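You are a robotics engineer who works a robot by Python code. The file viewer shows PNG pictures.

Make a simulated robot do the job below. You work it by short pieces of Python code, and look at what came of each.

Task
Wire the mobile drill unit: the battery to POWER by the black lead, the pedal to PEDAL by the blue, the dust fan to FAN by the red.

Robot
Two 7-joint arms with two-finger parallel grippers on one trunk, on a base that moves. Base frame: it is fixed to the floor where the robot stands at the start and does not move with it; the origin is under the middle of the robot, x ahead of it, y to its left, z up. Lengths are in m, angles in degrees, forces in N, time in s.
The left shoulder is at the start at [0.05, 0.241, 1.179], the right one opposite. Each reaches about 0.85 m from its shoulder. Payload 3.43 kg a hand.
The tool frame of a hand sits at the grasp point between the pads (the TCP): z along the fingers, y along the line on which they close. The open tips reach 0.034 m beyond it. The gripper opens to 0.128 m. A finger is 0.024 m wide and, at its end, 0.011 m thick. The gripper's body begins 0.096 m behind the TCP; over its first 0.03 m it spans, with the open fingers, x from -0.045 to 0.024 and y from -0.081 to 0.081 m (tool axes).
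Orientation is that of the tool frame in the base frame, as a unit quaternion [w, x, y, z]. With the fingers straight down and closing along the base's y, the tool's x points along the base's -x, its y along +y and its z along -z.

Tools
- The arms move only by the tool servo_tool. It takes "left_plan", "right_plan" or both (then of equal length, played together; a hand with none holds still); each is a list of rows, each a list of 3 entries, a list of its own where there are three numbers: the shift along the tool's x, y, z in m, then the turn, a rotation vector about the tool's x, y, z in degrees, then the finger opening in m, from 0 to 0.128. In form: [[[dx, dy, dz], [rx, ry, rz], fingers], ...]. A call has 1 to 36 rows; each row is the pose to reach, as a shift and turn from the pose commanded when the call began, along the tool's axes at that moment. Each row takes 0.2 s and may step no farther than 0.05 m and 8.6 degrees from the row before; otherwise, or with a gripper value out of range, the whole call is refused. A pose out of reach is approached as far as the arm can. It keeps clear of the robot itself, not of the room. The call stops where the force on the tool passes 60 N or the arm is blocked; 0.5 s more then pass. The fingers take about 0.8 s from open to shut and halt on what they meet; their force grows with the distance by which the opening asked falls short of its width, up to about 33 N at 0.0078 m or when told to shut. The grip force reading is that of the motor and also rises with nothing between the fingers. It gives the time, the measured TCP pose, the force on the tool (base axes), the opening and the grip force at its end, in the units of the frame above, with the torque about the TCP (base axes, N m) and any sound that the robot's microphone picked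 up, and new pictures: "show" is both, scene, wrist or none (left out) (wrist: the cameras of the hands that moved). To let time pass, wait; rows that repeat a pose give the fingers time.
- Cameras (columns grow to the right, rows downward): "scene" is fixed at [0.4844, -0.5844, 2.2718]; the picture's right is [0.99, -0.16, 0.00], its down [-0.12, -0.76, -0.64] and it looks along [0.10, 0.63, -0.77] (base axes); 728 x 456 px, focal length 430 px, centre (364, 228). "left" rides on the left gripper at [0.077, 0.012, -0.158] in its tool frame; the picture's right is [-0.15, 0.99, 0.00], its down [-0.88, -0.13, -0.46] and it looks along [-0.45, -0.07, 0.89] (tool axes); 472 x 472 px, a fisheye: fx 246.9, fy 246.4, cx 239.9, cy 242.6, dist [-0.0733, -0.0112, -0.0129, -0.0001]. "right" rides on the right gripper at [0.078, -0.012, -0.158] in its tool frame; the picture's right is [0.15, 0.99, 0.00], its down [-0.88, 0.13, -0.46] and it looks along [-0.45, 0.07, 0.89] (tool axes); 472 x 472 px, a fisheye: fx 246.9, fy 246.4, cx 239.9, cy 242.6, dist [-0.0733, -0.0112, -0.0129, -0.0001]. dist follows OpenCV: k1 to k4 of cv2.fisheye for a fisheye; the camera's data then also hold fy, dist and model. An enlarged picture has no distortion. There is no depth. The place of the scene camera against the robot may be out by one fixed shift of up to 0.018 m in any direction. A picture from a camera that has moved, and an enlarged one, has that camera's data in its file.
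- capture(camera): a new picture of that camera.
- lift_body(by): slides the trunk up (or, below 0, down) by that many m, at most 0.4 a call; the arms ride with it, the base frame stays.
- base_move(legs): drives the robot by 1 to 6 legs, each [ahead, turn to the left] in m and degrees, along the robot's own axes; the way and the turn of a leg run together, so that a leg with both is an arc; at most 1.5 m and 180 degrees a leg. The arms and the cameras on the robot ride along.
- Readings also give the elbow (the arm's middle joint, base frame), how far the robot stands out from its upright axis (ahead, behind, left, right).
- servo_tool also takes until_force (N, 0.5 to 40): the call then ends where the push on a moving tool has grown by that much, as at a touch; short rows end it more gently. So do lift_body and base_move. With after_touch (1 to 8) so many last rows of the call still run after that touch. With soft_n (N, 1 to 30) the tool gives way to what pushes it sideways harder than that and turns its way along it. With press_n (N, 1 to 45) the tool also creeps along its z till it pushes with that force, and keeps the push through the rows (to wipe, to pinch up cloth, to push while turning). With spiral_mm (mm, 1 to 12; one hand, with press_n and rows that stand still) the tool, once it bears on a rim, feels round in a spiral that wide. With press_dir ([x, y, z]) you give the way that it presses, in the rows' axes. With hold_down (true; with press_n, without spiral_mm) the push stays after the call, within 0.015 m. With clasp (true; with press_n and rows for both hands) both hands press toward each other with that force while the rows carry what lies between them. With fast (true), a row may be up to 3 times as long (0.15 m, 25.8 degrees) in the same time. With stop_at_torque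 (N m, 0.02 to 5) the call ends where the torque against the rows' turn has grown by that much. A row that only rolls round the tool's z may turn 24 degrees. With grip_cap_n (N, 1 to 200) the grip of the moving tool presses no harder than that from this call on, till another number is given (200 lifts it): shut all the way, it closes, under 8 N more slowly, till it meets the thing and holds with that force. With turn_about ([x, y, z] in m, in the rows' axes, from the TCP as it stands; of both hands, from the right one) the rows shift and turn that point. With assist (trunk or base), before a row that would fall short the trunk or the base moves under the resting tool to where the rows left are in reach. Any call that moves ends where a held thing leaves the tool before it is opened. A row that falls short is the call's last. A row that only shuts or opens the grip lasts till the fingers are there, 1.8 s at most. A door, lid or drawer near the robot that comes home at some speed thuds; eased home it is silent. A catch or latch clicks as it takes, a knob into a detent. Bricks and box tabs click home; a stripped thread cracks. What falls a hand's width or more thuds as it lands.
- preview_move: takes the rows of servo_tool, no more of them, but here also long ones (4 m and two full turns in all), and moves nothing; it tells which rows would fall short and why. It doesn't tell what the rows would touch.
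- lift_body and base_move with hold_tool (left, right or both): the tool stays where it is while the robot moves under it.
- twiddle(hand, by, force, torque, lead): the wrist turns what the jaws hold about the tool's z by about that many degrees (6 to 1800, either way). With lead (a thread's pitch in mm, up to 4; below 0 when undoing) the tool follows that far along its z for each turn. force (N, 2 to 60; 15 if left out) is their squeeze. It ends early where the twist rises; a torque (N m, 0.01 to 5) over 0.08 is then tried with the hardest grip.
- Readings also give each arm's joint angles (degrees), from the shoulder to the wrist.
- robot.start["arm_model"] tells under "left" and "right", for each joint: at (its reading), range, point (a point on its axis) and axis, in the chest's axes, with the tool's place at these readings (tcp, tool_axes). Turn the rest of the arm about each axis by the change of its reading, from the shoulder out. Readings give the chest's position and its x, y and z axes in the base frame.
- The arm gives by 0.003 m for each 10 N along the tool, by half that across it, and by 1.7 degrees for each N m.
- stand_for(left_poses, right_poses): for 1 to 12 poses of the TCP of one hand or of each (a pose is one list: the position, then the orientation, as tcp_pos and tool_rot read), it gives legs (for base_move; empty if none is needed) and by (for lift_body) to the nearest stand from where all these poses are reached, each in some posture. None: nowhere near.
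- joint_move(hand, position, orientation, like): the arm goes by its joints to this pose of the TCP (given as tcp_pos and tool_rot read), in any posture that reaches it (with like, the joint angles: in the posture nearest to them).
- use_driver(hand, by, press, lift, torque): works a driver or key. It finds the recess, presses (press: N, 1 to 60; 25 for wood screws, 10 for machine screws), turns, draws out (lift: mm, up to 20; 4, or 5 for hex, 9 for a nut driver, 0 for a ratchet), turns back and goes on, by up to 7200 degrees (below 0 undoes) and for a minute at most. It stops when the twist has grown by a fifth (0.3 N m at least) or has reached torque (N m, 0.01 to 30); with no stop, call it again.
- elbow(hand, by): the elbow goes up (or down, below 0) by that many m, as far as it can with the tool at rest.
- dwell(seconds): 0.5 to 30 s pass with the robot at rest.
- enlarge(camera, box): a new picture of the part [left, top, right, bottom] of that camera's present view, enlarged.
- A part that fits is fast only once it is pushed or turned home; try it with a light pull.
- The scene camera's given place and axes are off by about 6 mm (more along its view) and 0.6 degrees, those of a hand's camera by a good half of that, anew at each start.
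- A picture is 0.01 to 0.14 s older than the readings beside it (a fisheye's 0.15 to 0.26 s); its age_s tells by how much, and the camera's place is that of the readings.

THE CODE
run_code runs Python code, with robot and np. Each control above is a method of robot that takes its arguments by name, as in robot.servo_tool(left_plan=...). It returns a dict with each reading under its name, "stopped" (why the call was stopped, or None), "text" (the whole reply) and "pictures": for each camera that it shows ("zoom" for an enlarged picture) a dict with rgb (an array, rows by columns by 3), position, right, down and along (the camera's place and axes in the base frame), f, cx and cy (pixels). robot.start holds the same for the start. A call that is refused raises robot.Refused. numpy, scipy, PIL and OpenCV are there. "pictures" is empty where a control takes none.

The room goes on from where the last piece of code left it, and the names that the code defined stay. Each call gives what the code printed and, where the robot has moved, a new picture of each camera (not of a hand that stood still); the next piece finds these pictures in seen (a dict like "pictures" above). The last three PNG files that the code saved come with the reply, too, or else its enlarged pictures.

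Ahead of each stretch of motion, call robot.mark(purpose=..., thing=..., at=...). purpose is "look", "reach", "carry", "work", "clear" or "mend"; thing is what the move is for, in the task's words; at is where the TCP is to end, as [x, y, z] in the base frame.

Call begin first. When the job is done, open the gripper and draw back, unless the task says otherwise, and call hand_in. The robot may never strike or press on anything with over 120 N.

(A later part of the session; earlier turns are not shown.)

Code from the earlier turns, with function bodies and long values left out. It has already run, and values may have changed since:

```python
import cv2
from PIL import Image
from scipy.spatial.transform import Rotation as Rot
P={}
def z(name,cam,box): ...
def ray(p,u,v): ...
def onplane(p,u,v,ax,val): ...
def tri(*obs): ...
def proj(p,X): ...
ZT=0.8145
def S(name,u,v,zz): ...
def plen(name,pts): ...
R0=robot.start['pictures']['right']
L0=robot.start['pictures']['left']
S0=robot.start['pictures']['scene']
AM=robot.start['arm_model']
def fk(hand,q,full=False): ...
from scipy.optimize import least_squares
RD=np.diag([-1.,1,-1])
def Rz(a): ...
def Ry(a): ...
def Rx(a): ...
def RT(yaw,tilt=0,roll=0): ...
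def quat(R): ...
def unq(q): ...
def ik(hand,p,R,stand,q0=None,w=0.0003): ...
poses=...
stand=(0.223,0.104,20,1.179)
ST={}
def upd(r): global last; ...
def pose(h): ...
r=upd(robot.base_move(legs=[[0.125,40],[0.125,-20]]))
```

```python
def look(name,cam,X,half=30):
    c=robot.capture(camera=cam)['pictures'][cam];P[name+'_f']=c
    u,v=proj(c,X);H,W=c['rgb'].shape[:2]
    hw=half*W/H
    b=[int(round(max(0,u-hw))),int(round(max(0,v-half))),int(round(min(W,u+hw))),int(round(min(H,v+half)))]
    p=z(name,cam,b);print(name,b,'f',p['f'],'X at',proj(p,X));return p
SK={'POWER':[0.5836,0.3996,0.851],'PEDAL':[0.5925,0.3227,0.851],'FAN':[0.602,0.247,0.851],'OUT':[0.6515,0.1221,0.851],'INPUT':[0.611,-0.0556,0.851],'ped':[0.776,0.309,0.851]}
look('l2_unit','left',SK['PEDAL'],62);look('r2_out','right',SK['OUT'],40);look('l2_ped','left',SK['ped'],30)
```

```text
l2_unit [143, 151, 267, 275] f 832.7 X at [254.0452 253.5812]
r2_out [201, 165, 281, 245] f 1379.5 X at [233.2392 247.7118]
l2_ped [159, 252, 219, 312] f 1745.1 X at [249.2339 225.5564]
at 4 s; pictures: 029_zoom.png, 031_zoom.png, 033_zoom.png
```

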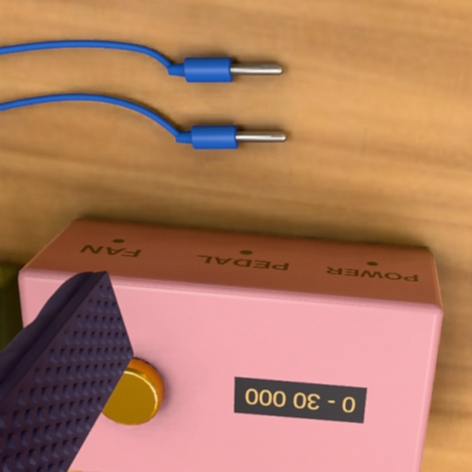

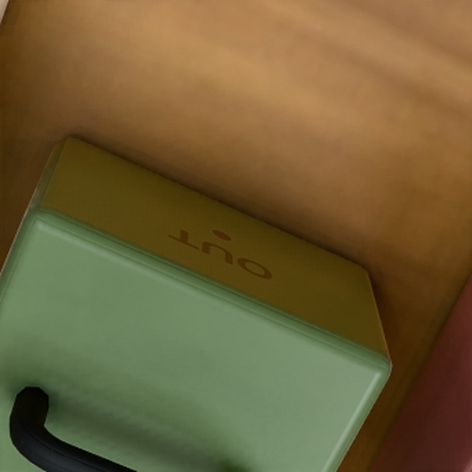

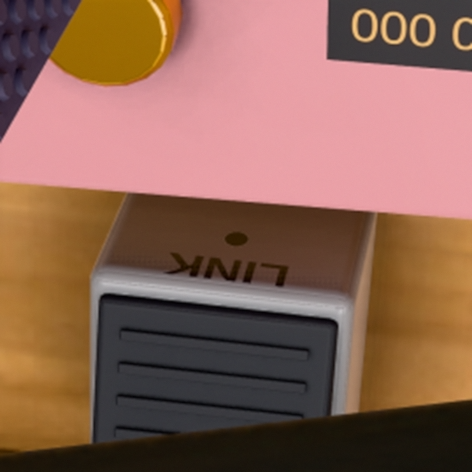

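```python
from scipy.interpolate import PchipInterpolator, CubicSpline
def path(h,wps,vmax=0.04,wmax=7.5,n=None,start=None):
    """wps: list of (pos,R or None,opening or None). smooth eased path as absolute poses"""
    p0,R0_=pose(h) if start is None else start[:2]
    g0=GR[h]
    ps=[p0];Rs=[R0_];gs=[g0]
    for p,R,g in wps:
        ps.append(np.array(p,float));Rs.append(Rs[-1] if R is None else R);gs.append(gs[-1] if g is None else g)
    rv=np.array([Rot.from_matrix(R0_.T@R).as_rotvec() for R in Rs]);ps=np.array(ps)
    d=[max(np.linalg.norm(ps[i+1]-ps[i])/vmax,np.degrees(np.linalg.norm(rv[i+1]-rv[i]))/wmax,1e-3) for i in range(len(ps)-1)]
    s=np.r_[0,np.cumsum(d)]
    F=PchipInterpolator(s,np.c_[ps,rv,gs])
    N=n or max(2,int(np.ceil(s[-1]*1.3)))
    while True:
        t=np.arange(1,N+1)/N;a=0.25
        e=np.where(t<a,t*t/(2*a),np.where(t>1-a,(1-a)-(1-t)**2/(2*a),t-a/2))/(1-a)
        Y=F(e*s[-1]);Y0=np.vstack([F(0),Y])
        dp=np.linalg.norm(np.diff(Y0[:,:3],axis=0),axis=1).max();dr=np.degrees(np.linalg.norm(np.diff(Y0[:,3:6],axis=0),axis=1).max())
        if (dp<0.049 and dr<8.4) or n: break
        N+=1
    return [[(R0_.T@(y[:3]-p0)).tolist(),np.degrees(y[3:6]).tolist(),float(np.clip(y[6],0,0.128))] for y in Y]
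GR={'left':0.128,'right':0.128}
def brief(r,hs):
    for h in hs:
        p,R=pose(h);
        print(h,'pos',p,'yaw %.1f'%np.degrees(np.arctan2(-R[1,0],-R[0,0])),'zaxis',R[:,2],'F',r.get(h+'_wrist_force'),'T',r.get(h+'_wrist_torque'),'w',r.get(h+'_gripper_width'),'gf',r.get(h+'_finger_force'),'q',r.get(h+'_joint angles'))
    print('stopped:',r['stopped'],'clock',r['clock'],{k:v for k,v in r.items() if k not in robot.start})
def run(h,rows,**kw):
    r=upd(robot.servo_tool(**{h+'_plan':rows},**kw));GR[h]=rows[-1][2];brief(r,[h]);return r
def prev(h,rows): print(len(rows),'rows;',robot.preview_move(**{h+'_plan':rows})['text'])
rows=path('right',[([0.82,-0.10,1.01],RT(6),0.05),([0.879,-0.139,0.90],RT(3),0.028)])
prev('right',rows)
robot.mark(purpose='reach',thing='black lead, first plug',at=[0.879,-0.139,0.85])
r=run('right',rows);print(r['text'])
look('r3_blk','right',[0.882,-0.155,0.822],50)
```

```text
15 rows; every row is in reach
right pos [ 0.8775 -0.1384  0.9008] yaw 3.1 zaxis [ 0.0019  0.0021 -1.    ] F [-0.1, 0.2, -0.2] T [0.02, -0.03, -0.01] w 0.0282 gf 0.1 q [86.9, 58.1, -93.7, 69.1, -89.4, 83.3, -151.8]
stopped: None clock 7.1 {"right joints allow a turn about the tool's z of": [320.0, -20.0]}
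clock: 7.1
left_tcp_pos: [0.4836, 0.3751, 1.1662]
left_tool_rot: [-0.001, -0.178, 0.984, -0.001]
left_wrist_force: [0.3, 0.0, 0.3]
left_wrist_torque: [-0.04, 0.02, 0.01]
left_gripper_width: 0.1282
left_finger_force: 0.2
left_joint angles: [109.3, 40.1, -67.8, 112.9, -60.5, 114.2, -97.6]
left_elbow: [0.344, 0.603, 1.2701]
right_tcp_pos: [0.8775, -0.1384, 0.9008]
right_tool_rot: [0.001, -0.027, 1.0, 0.001]
right_wrist_force: [-0.1, 0.2, -0.2]
right_wrist_torque: [0.02, -0.03, -0.01]
right_gripper_width: 0.0282
right_finger_force: 0.1
right_joint angles: [86.9, 58.1, -93.7, 69.1, -89.4, 83.3, -151.8]
right_elbow: [0.6132, -0.2774, 1.1691]
right joints allow a turn about the tool's z of: [320.0, -20.0]
trunk travel left (down, up): [-0.35, 0.051]
robot x, y, heading: [0.2248, 0.104, 20.2]
stands out: [0.575, 0.28, 0.494, 0.553]
chest position: [0.225, 0.1071, 1.181]
chest axes: [[0.9377, 0.3473, 0.0], [-0.3473, 0.9377, 0.0], [0.0, 0.0, 1.0]]
r3_blk [174, 155, 274, 255] f 1073.3 X at [242.1943 249.2266]
at 7 s; pictures: scene, right, 037_zoom.png
```

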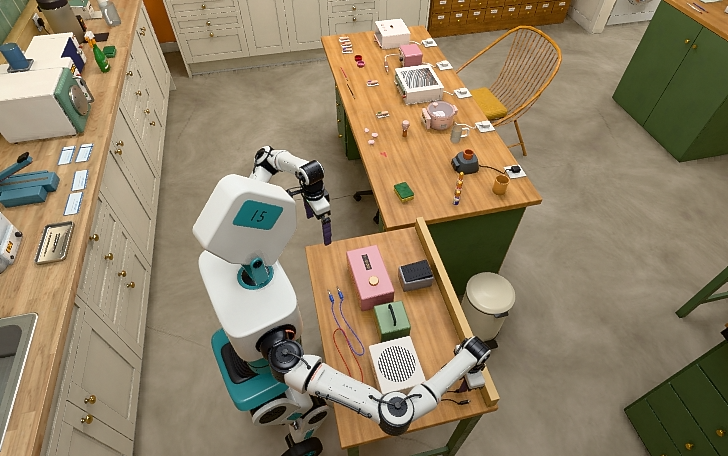

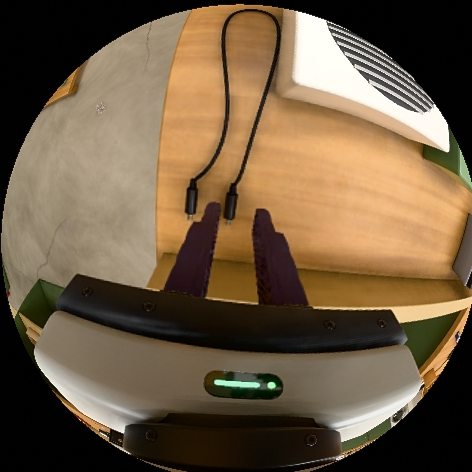

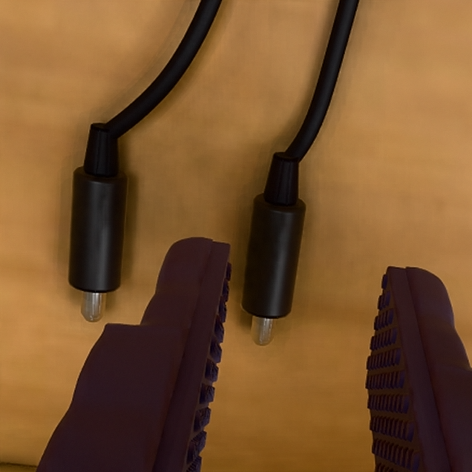

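```python
def intool(p,u,v,h,ax,val):
    o,d=ray(p,u,v);t,R=pose(h);o=R.T@(o-t);d=R.T@d;return o+d*(val-o[ax])/d[ax]
p=P['r3_blk']
print('cam in tool',pose('right')[1].T@(p['position']-pose('right')[0]))
for u,v in [(230,243),(386,267),(212,239),(406,268)]: print(intool(p,u,v,'right',2,0.034))
for n,pts in {'A':[(262,345),(266,311),(280,200),(286,155)],'B':[(92,322),(94,287),(100,174),(101,125)]}.items():
    print(n,[onplane(p,u,v,2,0.8215) for u,v in pts])
print('dia',np.linalg.norm(onplane(p,71,230,2,0.8215)-onplane(p,124,233,2,0.8215)),np.linalg.norm(onplane(p,81,303,2,0.8215)-onplane(p,105,304,2,0.8215)))
print(tri((p,262,345),(P['s_black'],438,161)),tri((p,92,322),(P['s_black'],487,297)))
print(tri((p,92,322),(P['r2_out_f'],81,236)),tri((p,262,345),(P['r2_out_f'],92,241)))
print('OUT',tri((P['r2_out'],221,235),(P['l_fan'],371,278)))
print('PEDAL',tri((P['l2_unit'],246,252),(P['l_unit'],241,191)),tri((P['l2_unit'],246,252),(P['r_blue'],250,411)))
print('blue tip',tri((P['l2_unit'],286,137),(P['l_unit'],243,66)),tri((P['l2_unit'],286,137),(P['r_blue'],297,250)))
print('ped',tri((P['l2_ped'],236,239),(P['s_pedal'],235,258)))
```

```text
cam in tool [ 0.077  -0.0119 -0.1575]
[ 0.0127 -0.0184  0.034 ]
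[0.0123 0.011  0.034 ]
[ 0.0129 -0.0218  0.034 ]
[0.0127 0.0148 0.034 ]
A [array([ 0.9049, -0.1463,  0.8215]), array([ 0.8961, -0.1469,  0.8215]), array([ 0.8691, -0.1486,  0.8215]), array([ 0.8589, -0.1492,  0.8215])]
B [array([ 0.907 , -0.1869,  0.8215]), array([ 0.8981, -0.1874,  0.8215]), array([ 0.8713, -0.1889,  0.8215]), array([ 0.8605, -0.1899,  0.8215])]
dia 0.012038847964675348 0.005634234565787357
(array([ 0.8952, -0.1465,  0.8468]), [0.0015, 0.0015]) (array([ 0.8988, -0.1838,  0.8421]), [0.001, 0.001])
(array([ 0.9077, -0.1882,  0.8177]), [0.0012, 0.0012]) (array([ 0.9014, -0.1482,  0.8227]), [0.0032, 0.0032])
OUT (array([0.6517, 0.1196, 0.8487]), [0.0027, 0.0027])
PEDAL (array([0.5878, 0.3194, 0.8605]), [0.0012, 0.0012]) (array([0.5901, 0.3184, 0.8553]), [0.0008, 0.0008])
blue tip (array([0.5244, 0.3297, 0.8277]), [0.0011, 0.0011]) (array([0.5251, 0.3292, 0.8234]), [0.0013, 0.0013])
ped (array([0.7747, 0.3054, 0.8588]), [0.0015, 0.0015])
at 7 s; pictures: none, as the robot has not moved
```

```python
def camname(n): return {'r':'right','l':'left','s':'scene'}[n[0]]
P['r0']=R0;P['l0']=L0;P['s0']=S0
OBS={
'b2tip':[('s_blue',266,104),('r_blue',297,250),('l_unit',243,66),('l2_unit',286,137)],
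'b2front':[('s_blue',288,156),('r_blue',236,254),('l_unit',194,81),('l2_unit',236,138)],
'b2end':[('s_blue',316,228),('r_blue',143,258),('l_unit',136,97),('l2_unit',178,137)],
'b1tip':[('s_blue',183,131),('r_blue',326,177),('l2_unit',282,69)],
'b1front':[('s_blue',204,185),('r_blue',262,181),('l_unit',179,24),('l2_unit',231,69)],
'b1end':[('s_blue',229,256),('r_blue',165,185),('l_unit',118,43),('l2_unit',169,70)],
'r1tip':[('s_red',252,358),('r_red',127,142)],'r1end':[('s_red',219,238),('r_red',207,144)],
'r2tip':[('s_red',355,325),('r_red',128,201)],'r2end':[('s_red',320,207),('r_red',205,202)],
'PEDAL':[('r_blue',250,411),('l_unit',241,191),('l2_unit',246,252)],
'POWER':[('r_blue',421,415),('l2_unit',372,264)],
'FAN':[('l_unit',112,219),('l2_unit',119,241)],
'OUT':[('r2_out',221,235),('l_fan',371,278)],
'INPUT':[('r_red',233,317),('l_fan',143,264)],
'ped':[('l2_ped',236,239),('s_pedal',235,258)],
'tabNW':[('r_unit',453,57),('s_all',168,55)],
'uNW':[('r_unit',293,273),('s_unit',184,68),('l2_unit',442,309)],
'uSW':[('l_unit',60,288),('s_unit',247,268),('l2_unit',20,269)],
'batSW':[('r2_out',37,209),('s_unit',327,413)],'batNW':[('r2_out',391,363),('s_unit',296,296)],
'Atip':[('r3_blk',262,345),('s_black',438,161)],'Btip':[('r3_blk',92,322),('s_black',487,297)],
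'Aend':[('r3_blk',286,155),('s_black',293,193)],'Bend':[('r3_blk',101,125),('s_black',339,329)],
}
ONTAB={k:0.0065 for k in ['b2tip','b2front','b1tip','b1front','r1tip','r2tip','Atip','Btip']};ONTAB['tabNW']=0
FING=[('r3_blk',pose('right'),0.0282,(230,243),(386,267))]
CAL={c:np.zeros(6) for c in('right','left','scene')}
def corr(p,d):
    B=np.array([p['right'],p['down'],p['along']]).T;B2=B@Rot.from_rotvec(d[3:]).as_matrix()
    q={k:v for k,v in p.items() if k!='rgb'};q['position']=np.array(p['position'])+B@d[:3];q['right'],q['down'],q['along']=B2.T;return q
def C(n): return corr(P[n],CAL[camname(n)])
def angres(p,X,u,v):
    o,d=ray(p,u,v);w=X-o;w=w/np.linalg.norm(w);e=np.cross(d,w);return e
def BA(verbose=True):
    global ZT
    names=list(OBS);X0=np.array([tri(*[(P[n],u,v) for n,u,v in OBS[k]])[0] for k in names])
    cams=['right','left','scene']
    def f(x):
        cal={c:x[6*i:6*i+6] for i,c in enumerate(cams)};zt=x[18];fx=x[19];X=x[20:].reshape(-1,3);res=[]
        pc={}
        def g(n):
            if n not in pc: pc[n]=corr(P[n],cal[camname(n)])
            return pc[n]
        for k,Xk in zip(names,X):
            for n,u,v in OBS[k]: res+=list(angres(g(n),Xk,u,v)/(0.0007 if n[0]=='s' else 0.0015))
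            if k in ONTAB: res.append((Xk[2]-zt-ONTAB[k])/0.0007)
        for n,(t,R),w,a,b in FING:
            res+=list(angres(g(n),t+R@[fx,-w/2,0.034],*a)/0.003)+list(angres(g(n),t+R@[fx,w/2,0.034],*b)/0.003)
        res.append((fx-0.012)/0.001)
        for c in cams:
            res+=list(cal[c][:3]/(0.009 if c=='scene' else 0.0025))+list(cal[c][3:]/np.radians(0.4 if c=='scene' else 0.22))
        return np.array(res+EXTRA(zt,dict(zip(names,X))))
    s=least_squares(f,np.r_[np.zeros(18),0.8145,0.012,X0.ravel()],loss='soft_l1')
    for i,c in enumerate(cams): CAL[c]=s.x[6*i:6*i+6];print(c,CAL[c][:3],np.degrees(CAL[c][3:]))
    print('zt',s.x[18],'fx',s.x[19],'rms',np.sqrt(np.mean(s.fun**2)))
    out=dict(zip(names,s.x[20:].reshape(-1,3)))
    if verbose:
        for k in out: print(k,out[k])
    return out
EXTRA=lambda zt,X:[]
W=BA()
```

```text
right [ 0.0033 -0.0001  0.0017] [-0.3376  0.0425  0.1874]
left [0.0011 0.0007 0.0017] [-0.0748 -0.0632  0.4039]
scene [-0.0016 -0.0049 -0.0118] [-0.0297  0.1477  0.3475]
zt 0.8207955332899509 fx 0.011691913797861305 rms 0.4788178008728943
b2tip [0.5265 0.3306 0.8272]
b2front [0.5323 0.3025 0.8276]
b2end [0.54   0.2682 0.8246]
b1tip [0.489  0.3228 0.8273]
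b1front [0.4946 0.2946 0.8276]
b1end [0.5025 0.2596 0.8256]
r1tip [ 0.518  -0.128   0.8271]
r1end [ 0.5135 -0.083   0.8248]
r2tip [ 0.5569 -0.1224  0.8271]
r2end [ 0.5521 -0.0777  0.8248]
PEDAL [0.5906 0.3198 0.8589]
POWER [0.5824 0.3943 0.8597]
FAN [0.5989 0.2457 0.8585]
OUT [0.6496 0.1212 0.8545]
INPUT [ 0.6078 -0.0532  0.8565]
ped [0.7768 0.3062 0.8585]
tabNW [0.417  0.5547 0.8207]
uNW [0.5813 0.4331 0.9099]
uSW [0.6046 0.2075 0.9083]
batSW [0.653  0.0658 0.9008]
batNW [0.6425 0.1717 0.9119]
Atip [ 0.9032 -0.1427  0.8273]
Btip [ 0.9051 -0.1822  0.8273]
Aend [ 0.8576 -0.1455  0.8306]
Bend [ 0.8594 -0.1846  0.8293]
at 7 s; pictures: none, as the robot has not moved
```

```python
def rows_to(h,plist,R=None,g=None):
    p0,R0_=pose(h);rv=[0,0,0] if R is None else np.degrees(Rot.from_matrix(R0_.T@R).as_rotvec()).tolist()
    return [[(R0_.T@(np.array(p)-p0)).tolist(),rv,GR[h] if g is None else g] for p in plist]
pl=[[0.8782,-0.1425,0.888],[0.8785,-0.1443,0.874],[0.8785,-0.1443,0.863]]+[[0.8785,-0.1443,zz] for zz in np.arange(0.8615,0.845,-0.0015)]
rows=rows_to('right',pl,RT(3.6))
r=run('right',rows,until_force=2.0);print(r['text'][:300])
look('r4_blk','right',[0.885,-0.144,0.825],36)
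```

```text
right pos [ 0.8802 -0.1445  0.8529] yaw 3.4 zaxis [ 0.0039  0.0021 -1.    ] F [-0.5, -0.6, -0.1] T [-0.01, -0.01, 0.01] w 0.0282 gf 0.0 q [81.7, 57.0, -94.2, 66.1, -89.7, 77.7, -154.0]
stopped: stopped in row 11 (right hand): the force on the tool changed by as much as was asked; the commanded pose now lies on the row's line, as far along as the tool got clock 10.8 {"right joints allow a turn about the tool's z of": [320.0, -10.0], 'stopped in row 11 (right hand)': "the force on the tool changed by as much as was asked; the commanded pose now lies on the row's line, as far along as the tool got"}
clock: 10.8
left_tcp_pos: [0.4835, 0.3751, 1.1662]
left_tool_rot: [-0.001, -0.178, 0.984, -0.001]
left_wrist_force: [-0.2, 0.0, -0.3]
left_wrist_torque: [0.02, -0.02, 0.01]
left_gripper_width: 0.1282
left_finger_force: 0.0
left_joint angles: [109.3, 40.1, -67.8, 112.9, -60.5, 114.2, -97.6]
left_elbo
r4_blk [204, 192, 276, 264] f 1576.6 X at [234.2681 239.2465]
at 11 s; pictures: scene, right, 041_zoom.png
```

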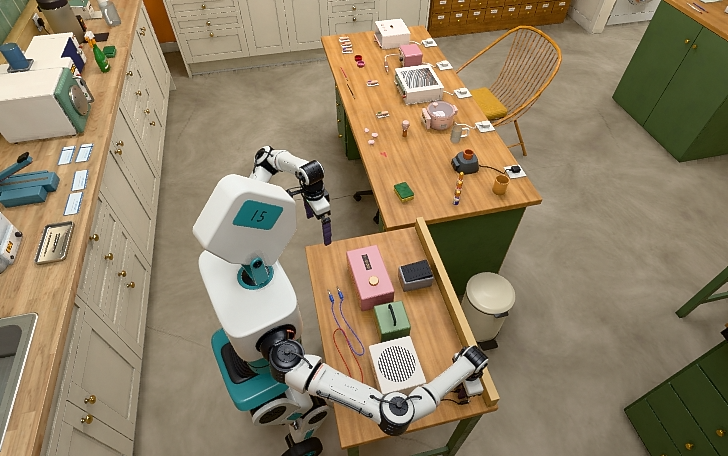

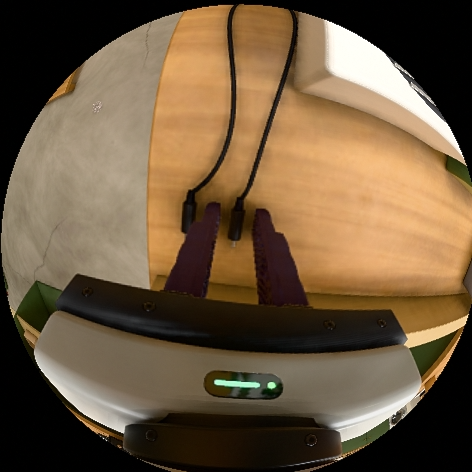

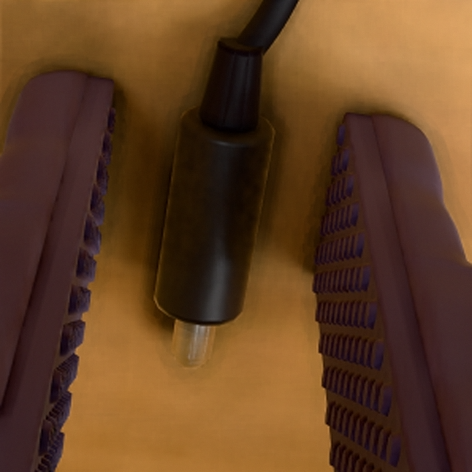

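```python
OBS['Atip'].append(('r4_blk',189,367));OBS['Aend'].append(('r4_blk',240,44))
OBS['Afront']=[('r3_blk',266,311),('r4_blk',198,307)];ONTAB['Afront']=0.0062
FING.append(('r4_blk',pose('right'),0.0282,(113,81),(345,113)))
EXTRA=lambda zt,X:[(zt-0.8185)/0.0007]
W=BA()
t,R=pose('right')
for k in ('Atip','Afront','Aend'): print(k,R.T@(W[k]-t))
print(intool(C('r4_blk'),316,258,'right',2,0.034),intool(C('r4_blk'),345,113,'right',2,0.034),intool(C('r4_blk'),113,81,'right',2,0.034))
print('dia',np.linalg.norm(intool(C('r4_blk'),166,205,'right',2,0.0278)-intool(C('r4_blk'),260,216,'right',2,0.0278)))
```

```text
right [ 0.0029 -0.0015  0.0051] [-0.5357  0.0936  0.1389]
left [0.0011 0.0007 0.0035] [-0.0792 -0.0459  0.3624]
scene [-0.0008 -0.0037 -0.0094] [-0.0277  0.155   0.3536]
zt 0.8186272545805858 fx 0.011765153460760949 rms 0.5057697718438937
b2tip [0.5276 0.3308 0.825 ]
b2front [0.5334 0.3027 0.8254]
b2end [0.5411 0.2683 0.8225]
b1tip [0.49   0.323  0.8251]
b1front [0.4957 0.2948 0.8254]
b1end [0.5036 0.2597 0.8234]
r1tip [ 0.5192 -0.1277  0.825 ]
r1end [ 0.5145 -0.0829  0.8233]
r2tip [ 0.5581 -0.1221  0.825 ]
r2end [ 0.5531 -0.0775  0.8232]
PEDAL [0.5917 0.3201 0.8569]
POWER [0.5834 0.3946 0.8576]
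FAN [0.6001 0.2459 0.8565]
OUT [0.6505 0.1216 0.8531]
INPUT [ 0.6087 -0.053   0.8551]
ped [0.778  0.3065 0.8564]
tabNW [0.4181 0.5548 0.8185]
uNW [0.5823 0.4335 0.9077]
uSW [0.6057 0.2076 0.9064]
batSW [0.6542 0.0664 0.8979]
batNW [0.6436 0.1722 0.9094]
Atip [ 0.9041 -0.1427  0.8252]
Btip [ 0.9057 -0.182   0.8251]
Aend [ 0.8579 -0.1456  0.8309]
Bend [ 0.8601 -0.1843  0.8274]
Afront [ 0.8954 -0.1433  0.8249]
Atip [-0.0238  0.0003  0.0278]
Afront [-0.0151  0.0003  0.0281]
Aend [0.0224 0.0002 0.0219]
[-0.0087  0.015   0.034 ] [0.0117 0.0152 0.034 ] [ 0.0116 -0.0142  0.034 ]
dia 0.01190322466242746
at 11 s; pictures: none, as the robot has not moved
```

```python
r=run('right',[[[0,0,-0.0006],[0,0,0],0.0]])
look('r5_blk','right',[0.885,-0.144,0.825],30)
```

```text
right pos [ 0.8805 -0.1455  0.8561] yaw 3.4 zaxis [ 0.0039  0.0041 -1.    ] F [0.1, -1.1, -0.6] T [0.01, 0.02, 0.02] w 0.0107 gf 33.0 q [81.7, 57.2, -94.1, 66.2, -89.7, 77.8, -154.1]
stopped: None clock 11.5 {"right joints allow a turn about the tool's z of": [320.0, -10.0]}
r5_blk [212, 197, 272, 257] f 1760.8 X at [238.8391 240.0419]
at 12 s; pictures: scene, right, 045_zoom.png
```

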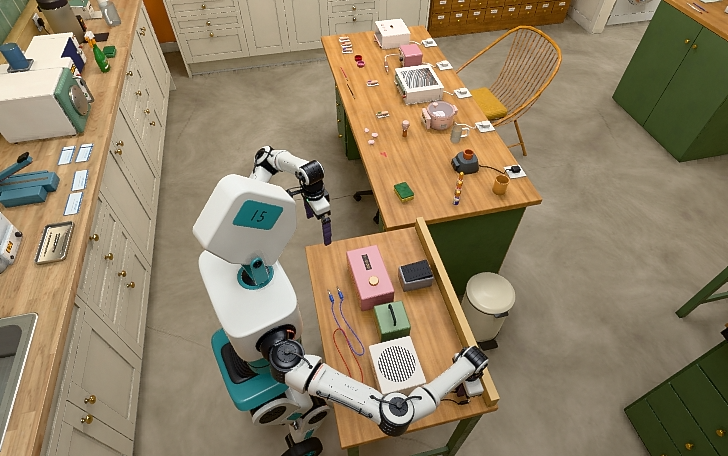

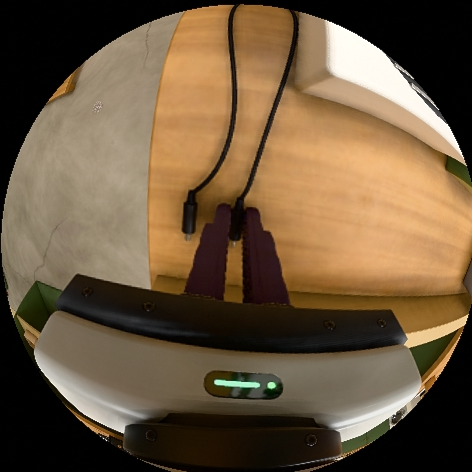

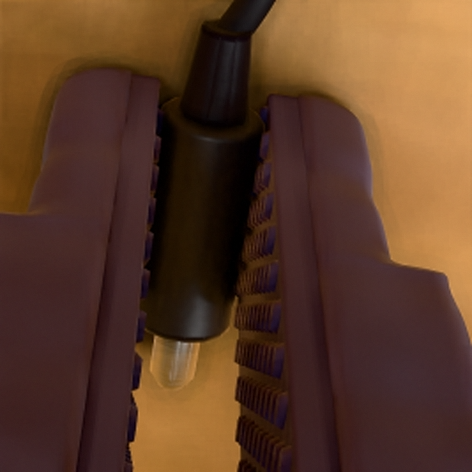

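```python
print(r['text'])
def camshift(a,b,zt=0.8185):
    A=cv2.cvtColor(P[a]['rgb'],cv2.COLOR_RGB2GRAY);B=cv2.cvtColor(P[b]['rgb'],cv2.COLOR_RGB2GRAY)
    pts=cv2.goodFeaturesToTrack(A,300,0.01,5);p2,st,er=cv2.calcOpticalFlowPyrLK(A,B,pts,None,winSize=(15,15))
    for (x,y),(x2,y2) in zip(pts[:,0],p2[:,0]):
        if (150<x<200 and 150<y<250) or (280<x<420 and y<150 and y>60):
            X=onplane(C(a),x,y,2,zt if x<200 else 0.88);print((x,y),np.round([x2-x,y2-y],2),np.round(proj(C(b),X)-[x,y],2))
camshift('r4_blk_f','r5_blk_f')
p=C('r5_blk')
for s in (0.028,0.031): print(s,intool(p,173,389,'right',2,s),intool(p,188,322,'right',2,s),intool(p,226,32,'right',2,s))
```

```text
clock: 11.5
left_tcp_pos: [0.4835, 0.375, 1.1662]
left_tool_rot: [-0.001, -0.178, 0.984, -0.001]
left_wrist_force: [0.0, 0.5, 0.9]
left_wrist_torque: [0.02, 0.02, -0.03]
left_gripper_width: 0.1282
left_finger_force: 0.0
left_joint angles: [109.3, 40.1, -67.8, 112.9, -60.5, 114.2, -97.6]
left_elbow: [0.3429, 0.6028, 1.2709]
right_tcp_pos: [0.8805, -0.1455, 0.8561]
right_tool_rot: [0.002, -0.03, 1.0, 0.002]
right_wrist_force: [0.1, -1.1, -0.6]
right_wrist_torque: [0.01, 0.02, 0.02]
right_gripper_width: 0.0107
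right_finger_force: 33.0
right_joint angles: [81.7, 57.2, -94.1, 66.2, -89.7, 77.8, -154.1]
right_elbow: [0.6138, -0.2735, 1.1512]
right joints allow a turn about the tool's z of: [320.0, -10.0]
trunk travel left (down, up): [-0.352, 0.049]
robot x, y, heading: [0.2248, 0.104, 20.2]
stands out: [0.574, 0.28, 0.494, 0.551]
chest position: [0.225, 0.1071, 1.181]
chest axes: [[0.9378, 0.3473, 0.0], [-0.3473, 0.9378, 0.0], [0.0, -0.0001, 1.0]]
(np.float32(395.0), np.float32(63.0)) [0.69 0.79] [1.67 0.67]
(np.float32(411.0), np.float32(82.0)) [0.47 0.69] [1.42 0.52]
(np.float32(410.0), np.float32(76.0)) [0.45 0.59] [1.37 0.59]
(np.float32(400.0), np.float32(70.0)) [0.58 0.71] [1.61 0.61]
(np.float32(417.0), np.float32(91.0)) [0.59 0.84] [1.33 0.44]
(np.float32(189.0), np.float32(190.0)) [0.66 0.05] [ 2.75 -0.87]
(np.float32(185.0), np.float32(234.0)) [12.13  2.62] [ 2.56 -0.77]
(np.float32(402.0), np.float32(75.0)) [0.23 0.39] [1.61 0.56]
(np.float32(185.0), np.float32(199.0)) [0.66 0.27] [ 2.7  -0.86]
(np.float32(400.0), np.float32(65.0)) [0.57 0.66] [1.54 0.68]
(np.float32(182.0), np.float32(244.0)) [11.88 11.31] [ 2.5  -0.74]
(np.float32(332.0), np.float32(76.0)) [1.65 0.97] [3.32 0.05]
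(np.float32(285.0), np.float32(87.0)) [0.21 1.32] [ 4.08 -0.45]
(np.float32(195.0), np.float32(193.0)) [0.71 0.11] [ 2.77 -0.87]
0.028 [-0.0232 -0.0006  0.028 ] [-0.0143 -0.0001  0.028 ] [ 0.0202 -0.0008  0.028 ]
0.031 [-0.0249 -0.0005  0.031 ] [-0.0158  0.0001  0.031 ] [ 0.0193 -0.0007  0.031 ]
at 12 s; pictures: none, as the robot has not moved
```

```python
EXTRA=lambda zt,X:[(zt-0.820)/0.001]
p=C('r2_out')
a,b=onplane(p,43,210,2,0.902),onplane(p,384,358,2,0.902);print(a,b,np.degrees(np.arctan2(-(b-a)[0],(b-a)[1])))
a,b=onplane(p,70,137,2,0.82),onplane(p,366,266,2,0.82);print(a,b,np.degrees(np.arctan2(-(b-a)[0],(b-a)[1])))
def pre(sock,yaw,tip,gap):
    R=RT(yaw);n=Rz(yaw)[:,0];return np.array(sock)-n*gap-R@np.array(tip)
TIP=[-0.0235,-0.0003,0.0285]
tgt=pre([0.6505,0.1216,0.855],3.5,TIP,0.012);print(tgt)
rows=path('right',[([0.865,-0.135,0.925],None,0),([0.79,-0.08,0.995],None,0),([0.66,0.06,0.995],None,0),([0.614,0.113,0.945],RT(3.5),0),(tgt,RT(3.5),0)],vmax=0.035)
prev('right',rows)
robot.mark(purpose='carry',thing='black lead, first plug to the battery OUT',at=tgt.tolist())
r=run('right',rows)
look('r6_out','right',[0.6505,0.1216,0.855],30)
```

```text
[0.6529 0.0681 0.902 ] [0.6457 0.1721 0.902 ] 3.948722641903472
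[0.6546 0.0679 0.82  ] [0.6462 0.1749 0.82  ] 4.507850052325563
[0.615  0.1197 0.8835]
20 rows; every row is in reach
right pos [0.6136 0.1207 0.8815] yaw 3.6 zaxis [-0.0038 -0.0061 -1.    ] F [-0.2, 0.6, 0.6] T [-0.02, -0.02, 0.02] w 0.0107 gf 33.0 q [85.1, 37.1, -96.7, 118.0, -97.8, 83.6, -81.6]
stopped: None clock 15.9 {"right joints allow a turn about the tool's z of": [260.0, -90.0]}
r6_out [204, 232, 264, 292] f 1760.8 X at [234.1954 229.5914]
at 16 s; pictures: scene, right, 050_zoom.png
```

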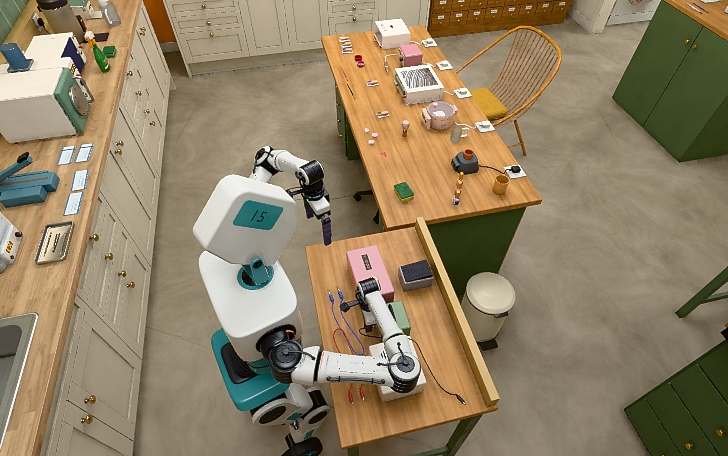

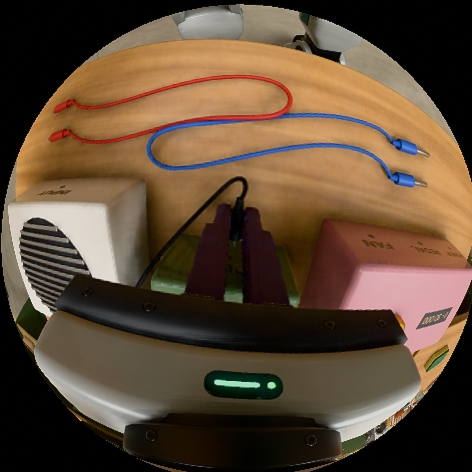

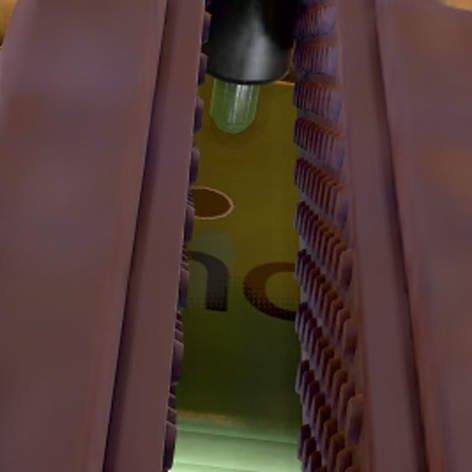

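```python
POSE={}
POSE['r6_out']=pose('right')
look('l3_out','left',[0.645,0.1216,0.855],22)
look('s3_out','scene',[0.645,0.1216,0.855],22)
look('r6_wide','right',[0.6505,0.1216,0.855],80)
p=C('r6_out')
print('tip',intool(p,232,133,'right',2,0.0285))
for s in (0.026,0.0285,0.031): print(intool(p,205,203,'right',2,s))
print('bottom edge',onplane(p,278,80,2,0.82), 'hole edge', intool(p,233,204,'right',2,0.0285))
```

```text
l3_out [95, 198, 139, 242] f 1760.8 X at [261.5088 251.621 ]
s3_out [342, 304, 412, 348] f 4457.7 X at [361.1436 225.8551]
r6_wide [154, 182, 314, 342] f 644.4 X at [238.6101 223.4152]
tip [-0.0247  0.0002  0.0285]
[-0.0332 -0.0019  0.026 ]
[-0.0347 -0.0018  0.0285]
[-0.0362 -0.0017  0.031 ]
bottom edge [0.6466 0.1294 0.82  ] hole edge [-0.0343  0.0016  0.0285]
at 16 s; pictures: 053_zoom.png, 055_zoom.png, 057_zoom.png
```

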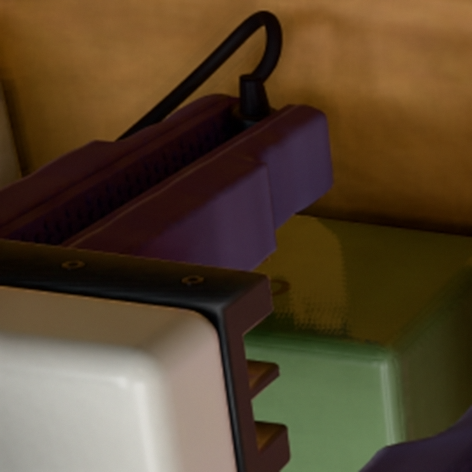

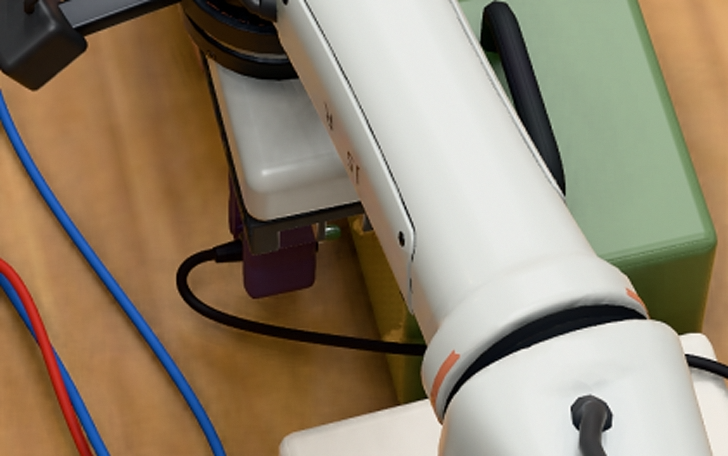

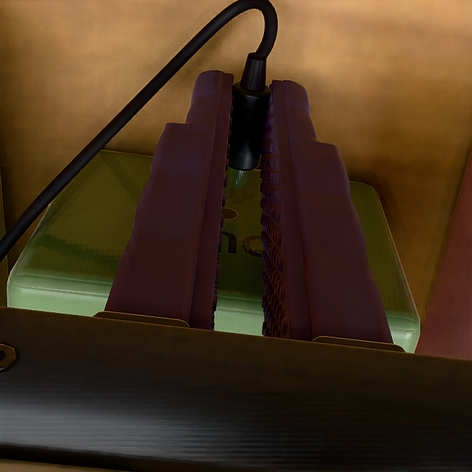

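```python
s=C('s3_out');p=C('r6_out');pw=C('r6_wide')
t,R=pose('right')
a=intool(s,342,233,'right',1,0);b=intool(s,215,256,'right',1,0);print(a,b,'pitch up',np.degrees(np.arctan2(b[2]-a[2],b[0]-a[0])))
for y in (-0.012,-0.016): print(y,intool(s,249,298,'right',1,y),intool(s,314,286,'right',1,y))
print('tip',R.T@(tri((s,342,233),(p,232,133))[0]-t),tri((s,342,233),(p,232,133)))
print('end',R.T@(tri((s,215,256),(pw,257,57))[0]-t))
print('hole',tri((p,205,203),(C('l3_out'),274,285)),tri((p,205,203),(C('r2_out'),221,235)),tri((p,205,203),(C('l_fan'),371,278)),tri((p,205,203),(C('l_fan'),371,278),(C('r2_out'),221,235)))
a,b=onplane(pw,103,149,2,0.82),onplane(pw,372,184,2,0.82);print(a,b,np.degrees(np.arctan2(-(b-a)[0],(b-a)[1])))
# hole on the face through that bottom edge
def onface(p,u,v,a,b):
    n=np.cross(b-a,[0,0,1]);o,d=ray(p,u,v);return o+d*((a-o)@n)/(d@n)
H=onface(p,205,203,a,b);print(H,R.T@(H-t))
Image.fromarray(P['r6_out']['rgb'][40:260,140:360]).resize((880,880),Image.BICUBIC).point(lambda v:min(255,v*2)).save('a.png')
Image.fromarray(P['s3_out']['rgb'][170:330,170:410]).resize((960,640),Image.BICUBIC).point(lambda v:min(255,v*1.6)).save('b.png')
```

```text
[-0.0264 -0.      0.0301] [0.0193 0.     0.0271] pitch up -3.7531601858155157
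-0.012 [ 0.0099 -0.012   0.0398] [-0.0136 -0.012   0.0413]
-0.016 [ 0.0108 -0.016   0.0316] [-0.0124 -0.016   0.033 ]
tip [-0.0265  0.0005  0.0314] (array([0.6399, 0.1226, 0.85  ]), [0.0002, 0.0002])
end [0.0194 0.0001 0.0275]
hole (array([0.6585, 0.1215, 0.8411]), [0.0027, 0.0027]) (array([0.6521, 0.1218, 0.8468]), [0.0006, 0.0006]) (array([0.6471, 0.1215, 0.8563]), [0.0012, 0.0012]) (array([0.6503, 0.1215, 0.8521]), [0.0015, 0.0011, 0.0004])
[0.6501 0.073  0.82  ] [0.6439 0.1743 0.82  ] 3.4849730891035047
[0.6471 0.1208 0.8547] [-0.0336 -0.0019  0.0267]
at 16 s; pictures: a.png, b.png
```

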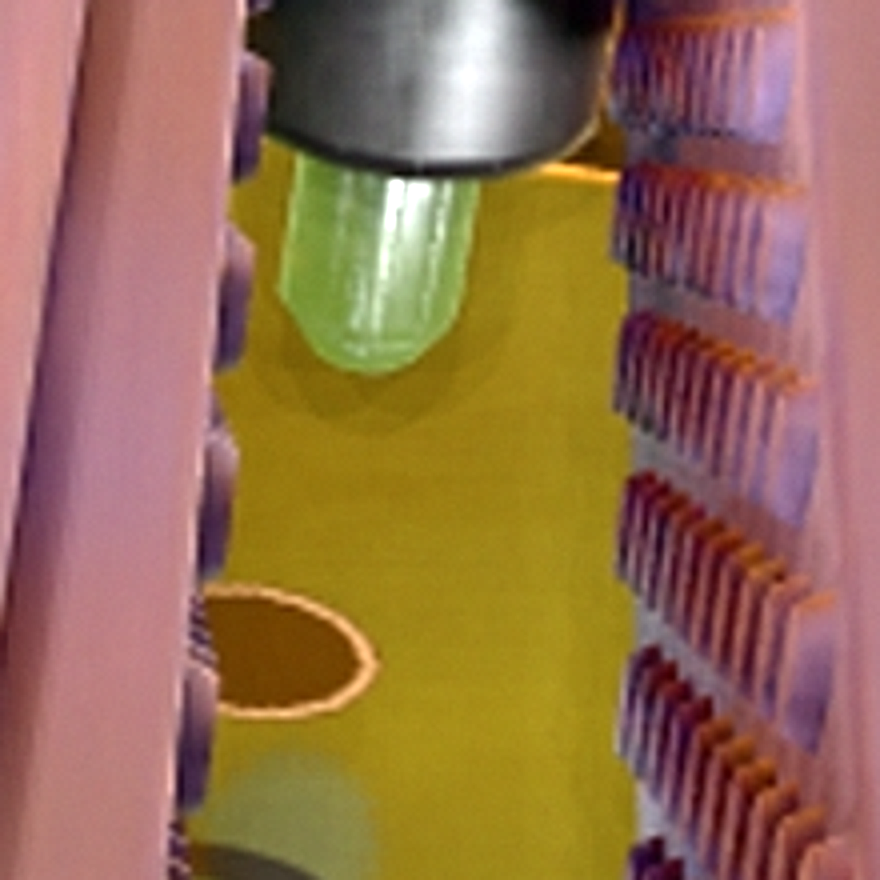

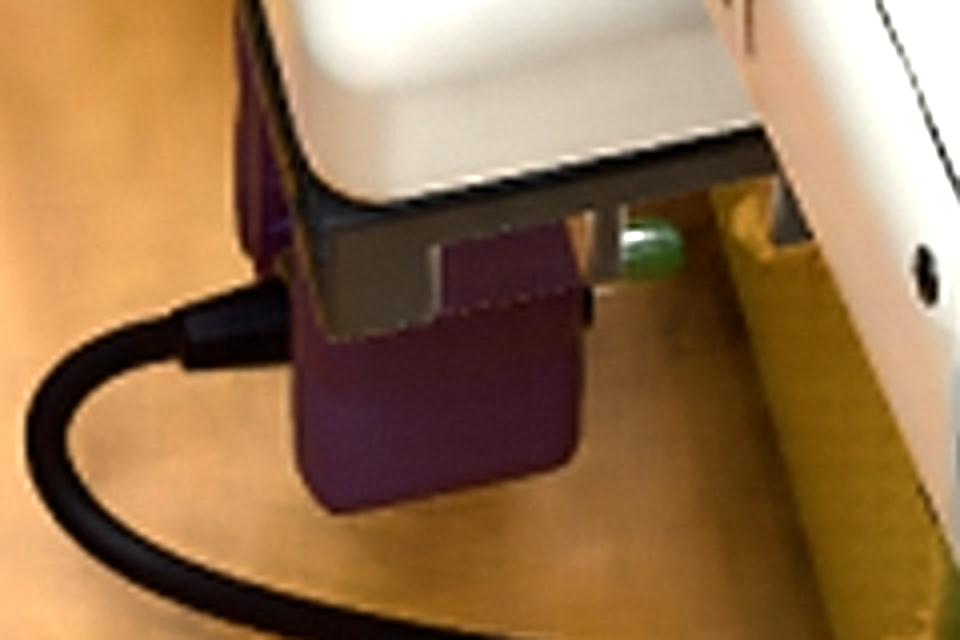

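```python
robot.mark(purpose='work',thing='black plug into the battery OUT',at=[0.632,0.120,0.883])
dy,dz=-0.002,-0.0012
rows=[[[-0.002,dy*0.7,dz*0.7],[0,0,0],0],[[-0.004,dy,dz],[0,0,0],0]]+[[[-x,dy,dz],[0,0,0],0] for x in np.arange(0.0055,0.0181,0.00125)]
r=run('right',rows,until_force=4.0)
POSE['r7_out']=pose('right')
look('r7_wide','right',[0.6505,0.1216,0.855],80);look('s4_out','scene',[0.645,0.1216,0.855],22);look('r7_out','right',[0.6471,0.1208,0.8547],22)
```

```text
right pos [0.6222 0.1191 0.8825] yaw 3.6 zaxis [-0.0039 -0.0041 -1.    ] F [-1.7, 0.0, 0.8] T [0.01, 0.03, -0.03] w 0.0107 gf 32.5 q [85.2, 37.7, -96.5, 116.9, -97.5, 83.6, -83.4]
stopped: stopped in row 8 (right hand): the force on the tool changed by as much as was asked; the commanded pose now lies on the row's line, as far along as the tool got clock 18.0 {"right joints allow a turn about the tool's z of": [260.0, -90.0], 'stopped in row 8 (right hand)': "the force on the tool changed by as much as was asked; the commanded pose now lies on the row's line, as far along as the tool got"}
r7_wide [156, 174, 316, 334] f 653.0 X at [238.3552 229.8178]
s4_out [342, 304, 412, 348] f 4457.7 X at [361.1436 225.8551]
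r7_out [214, 229, 258, 273] f 1760.8 X at [236.0101 231.5117]
at 18 s; pictures: scene, right, 060_zoom.png, 062_zoom.png, 064_zoom.png
```

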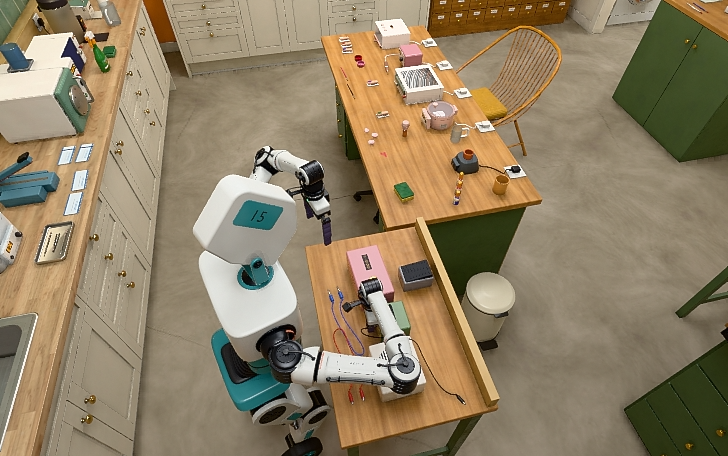

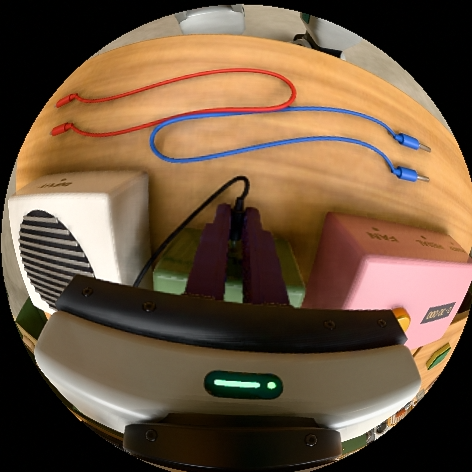

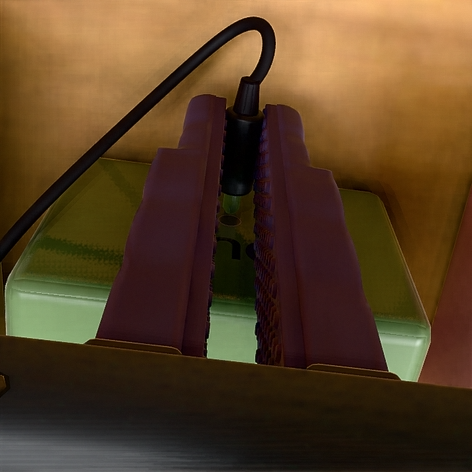

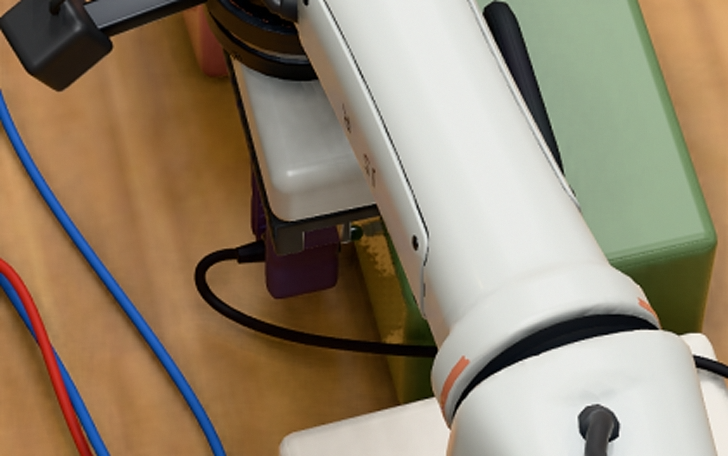

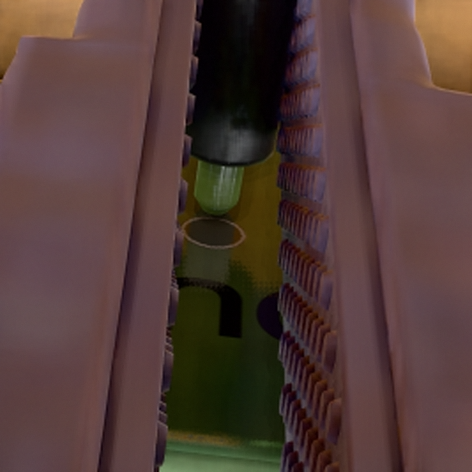

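```python
def crop(n,box,name,scale=4,gain=1.6,marks=()):
    l,t_,r_,b_=box
    im=np.array(Image.fromarray(P[n]['rgb'][t_:b_,l:r_]).resize(((r_-l)*scale,(b_-t_)*scale),Image.BICUBIC)).astype(float)
    im=np.clip(255*(im/255)**(1/gain),0,255).astype(np.uint8).copy()
    for u,v in marks: cv2.drawMarker(im,(int((u-l+.5)*scale),int((v-t_+.5)*scale)),(255,0,0),cv2.MARKER_CROSS,10,1)
    Image.fromarray(im).save(name)
s=C('s4_out')
crop('s4_out',(230,170,460,400),'a.png',marks=[proj(s,[0.6471,0.1208,zz]) for zz in (0.82,0.855)]+[proj(s,[0.6501,0.073,0.82])])
crop('r7_out',(140,110,300,270),'b.png',scale=5)
p=C('r7_out');pw=C('r7_wide');t,R=pose('right')
print('tip',intool(p,215,215,'right',2,0.029),'hole',intool(p,213,233,'right',2,0.029))
a,b=onplane(pw,100,157,2,0.82),onplane(pw,375,192,2,0.82);H=onface(p,213,233,a,b);print(a,b,H,R.T@(H-t))
print(tri((s,364,232),(p,215,215)))
```

```text
tip [-0.0237  0.0009  0.029 ] hole [-0.0262  0.001   0.029 ]
[0.6506 0.0735 0.82  ] [0.6437 0.1747 0.82  ] [0.6473 0.1214 0.8549] [-0.0253  0.0009  0.0275]
(array([0.6476, 0.1217, 0.8502]), [0.0001, 0.0001])
at 18 s; pictures: a.png, b.png
```

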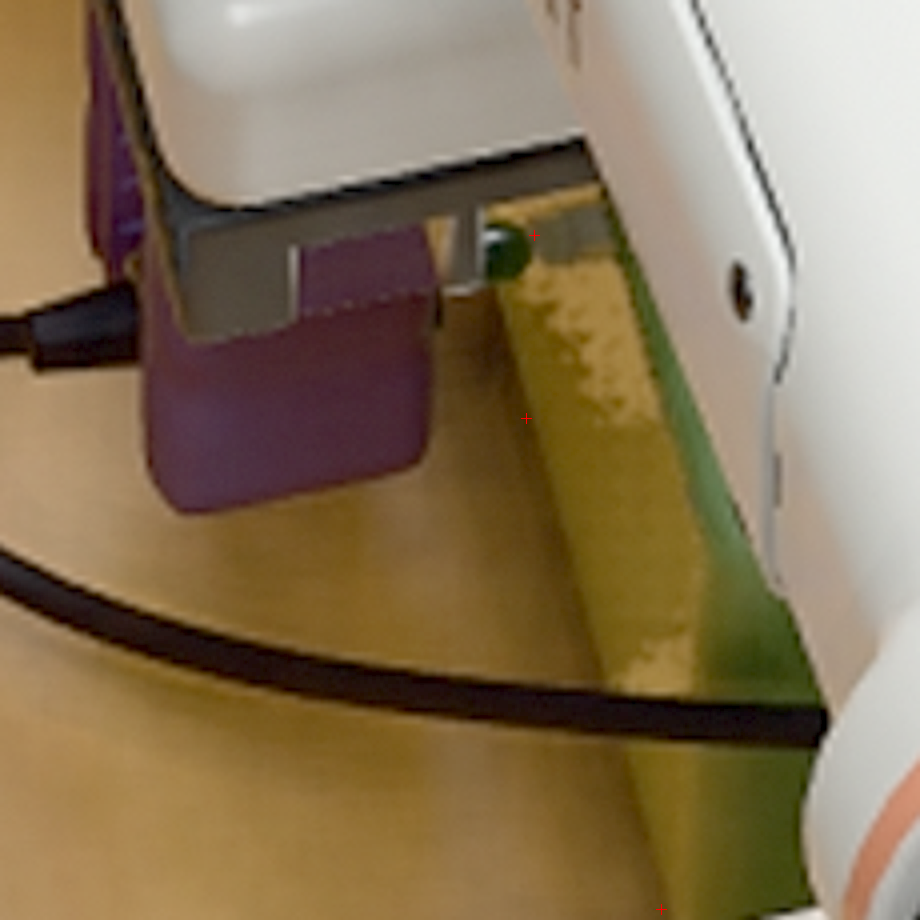

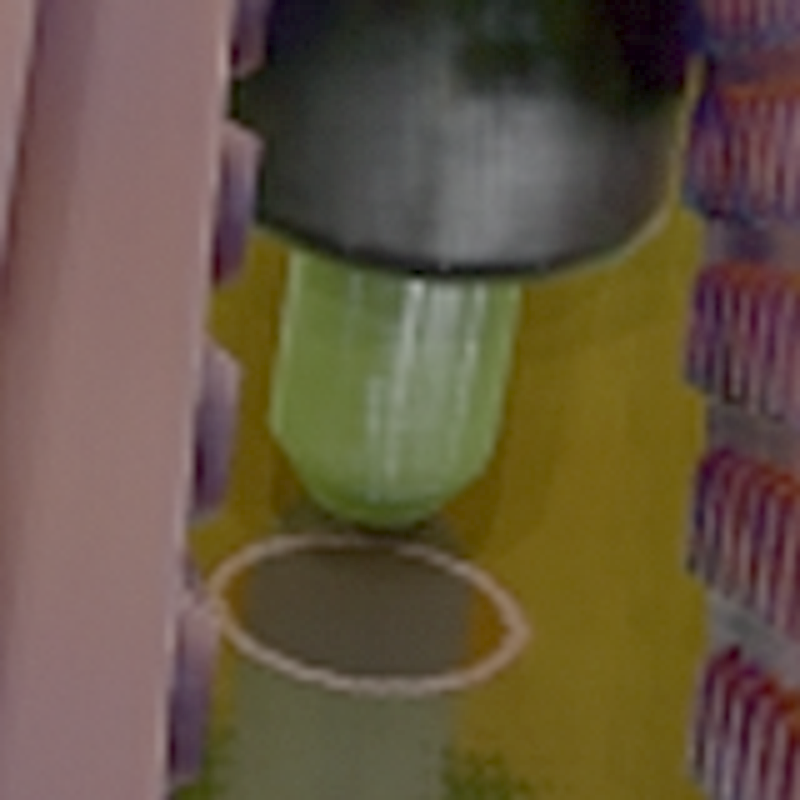

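```python
print('cam in tool',R.T@(P['r7_out']['position']-t), P['r4_blk']['position'],P['r5_blk']['position'])
dz=-0.005
rows=[[[0.0015,0,dz*0.4],[0,0,0],0],[[0.0015,0,dz],[0,0,0],0]]+[[[-x,0,dz],[0,0,0],0] for x in np.arange(0.0,0.0101,0.00125)]
r=run('right',rows,until_force=5.0)
POSE['r8_out']=pose('right')
look('s5_out','scene',[0.645,0.1216,0.855],22);look('r8_out','right',[0.6471,0.1208,0.8547],22)
```

```text
cam in tool [ 0.0775 -0.0114 -0.1585] [ 0.803  -0.1612  1.0126] [ 0.8039 -0.1634  1.0129]
right pos [0.6228 0.1192 0.8887] yaw 3.4 zaxis [ 0.0001 -0.004  -1.    ] F [1.0, -0.4, 2.5] T [0.0, -0.13, 0.02] w 0.0107 gf 33.8 q [85.7, 37.8, -96.0, 117.2, -96.9, 84.2, -83.2]
stopped: stopped in row 5 (right hand): the force on the tool changed by as much as was asked; the commanded pose now lies on the row's line, as far along as the tool got clock 19.6 {"right joints allow a turn about the tool's z of": [260.0, -90.0], 'stopped in row 5 (right hand)': "the force on the tool changed by as much as was asked; the commanded pose now lies on the row's line, as far along as the tool got"}
s5_out [342, 304, 412, 348] f 4457.7 X at [361.1436 225.8551]
r8_out [216, 224, 260, 268] f 1760.8 X at [233.2053 236.7593]
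at 20 s; pictures: scene, right, 068_zoom.png, 070_zoom.png
```

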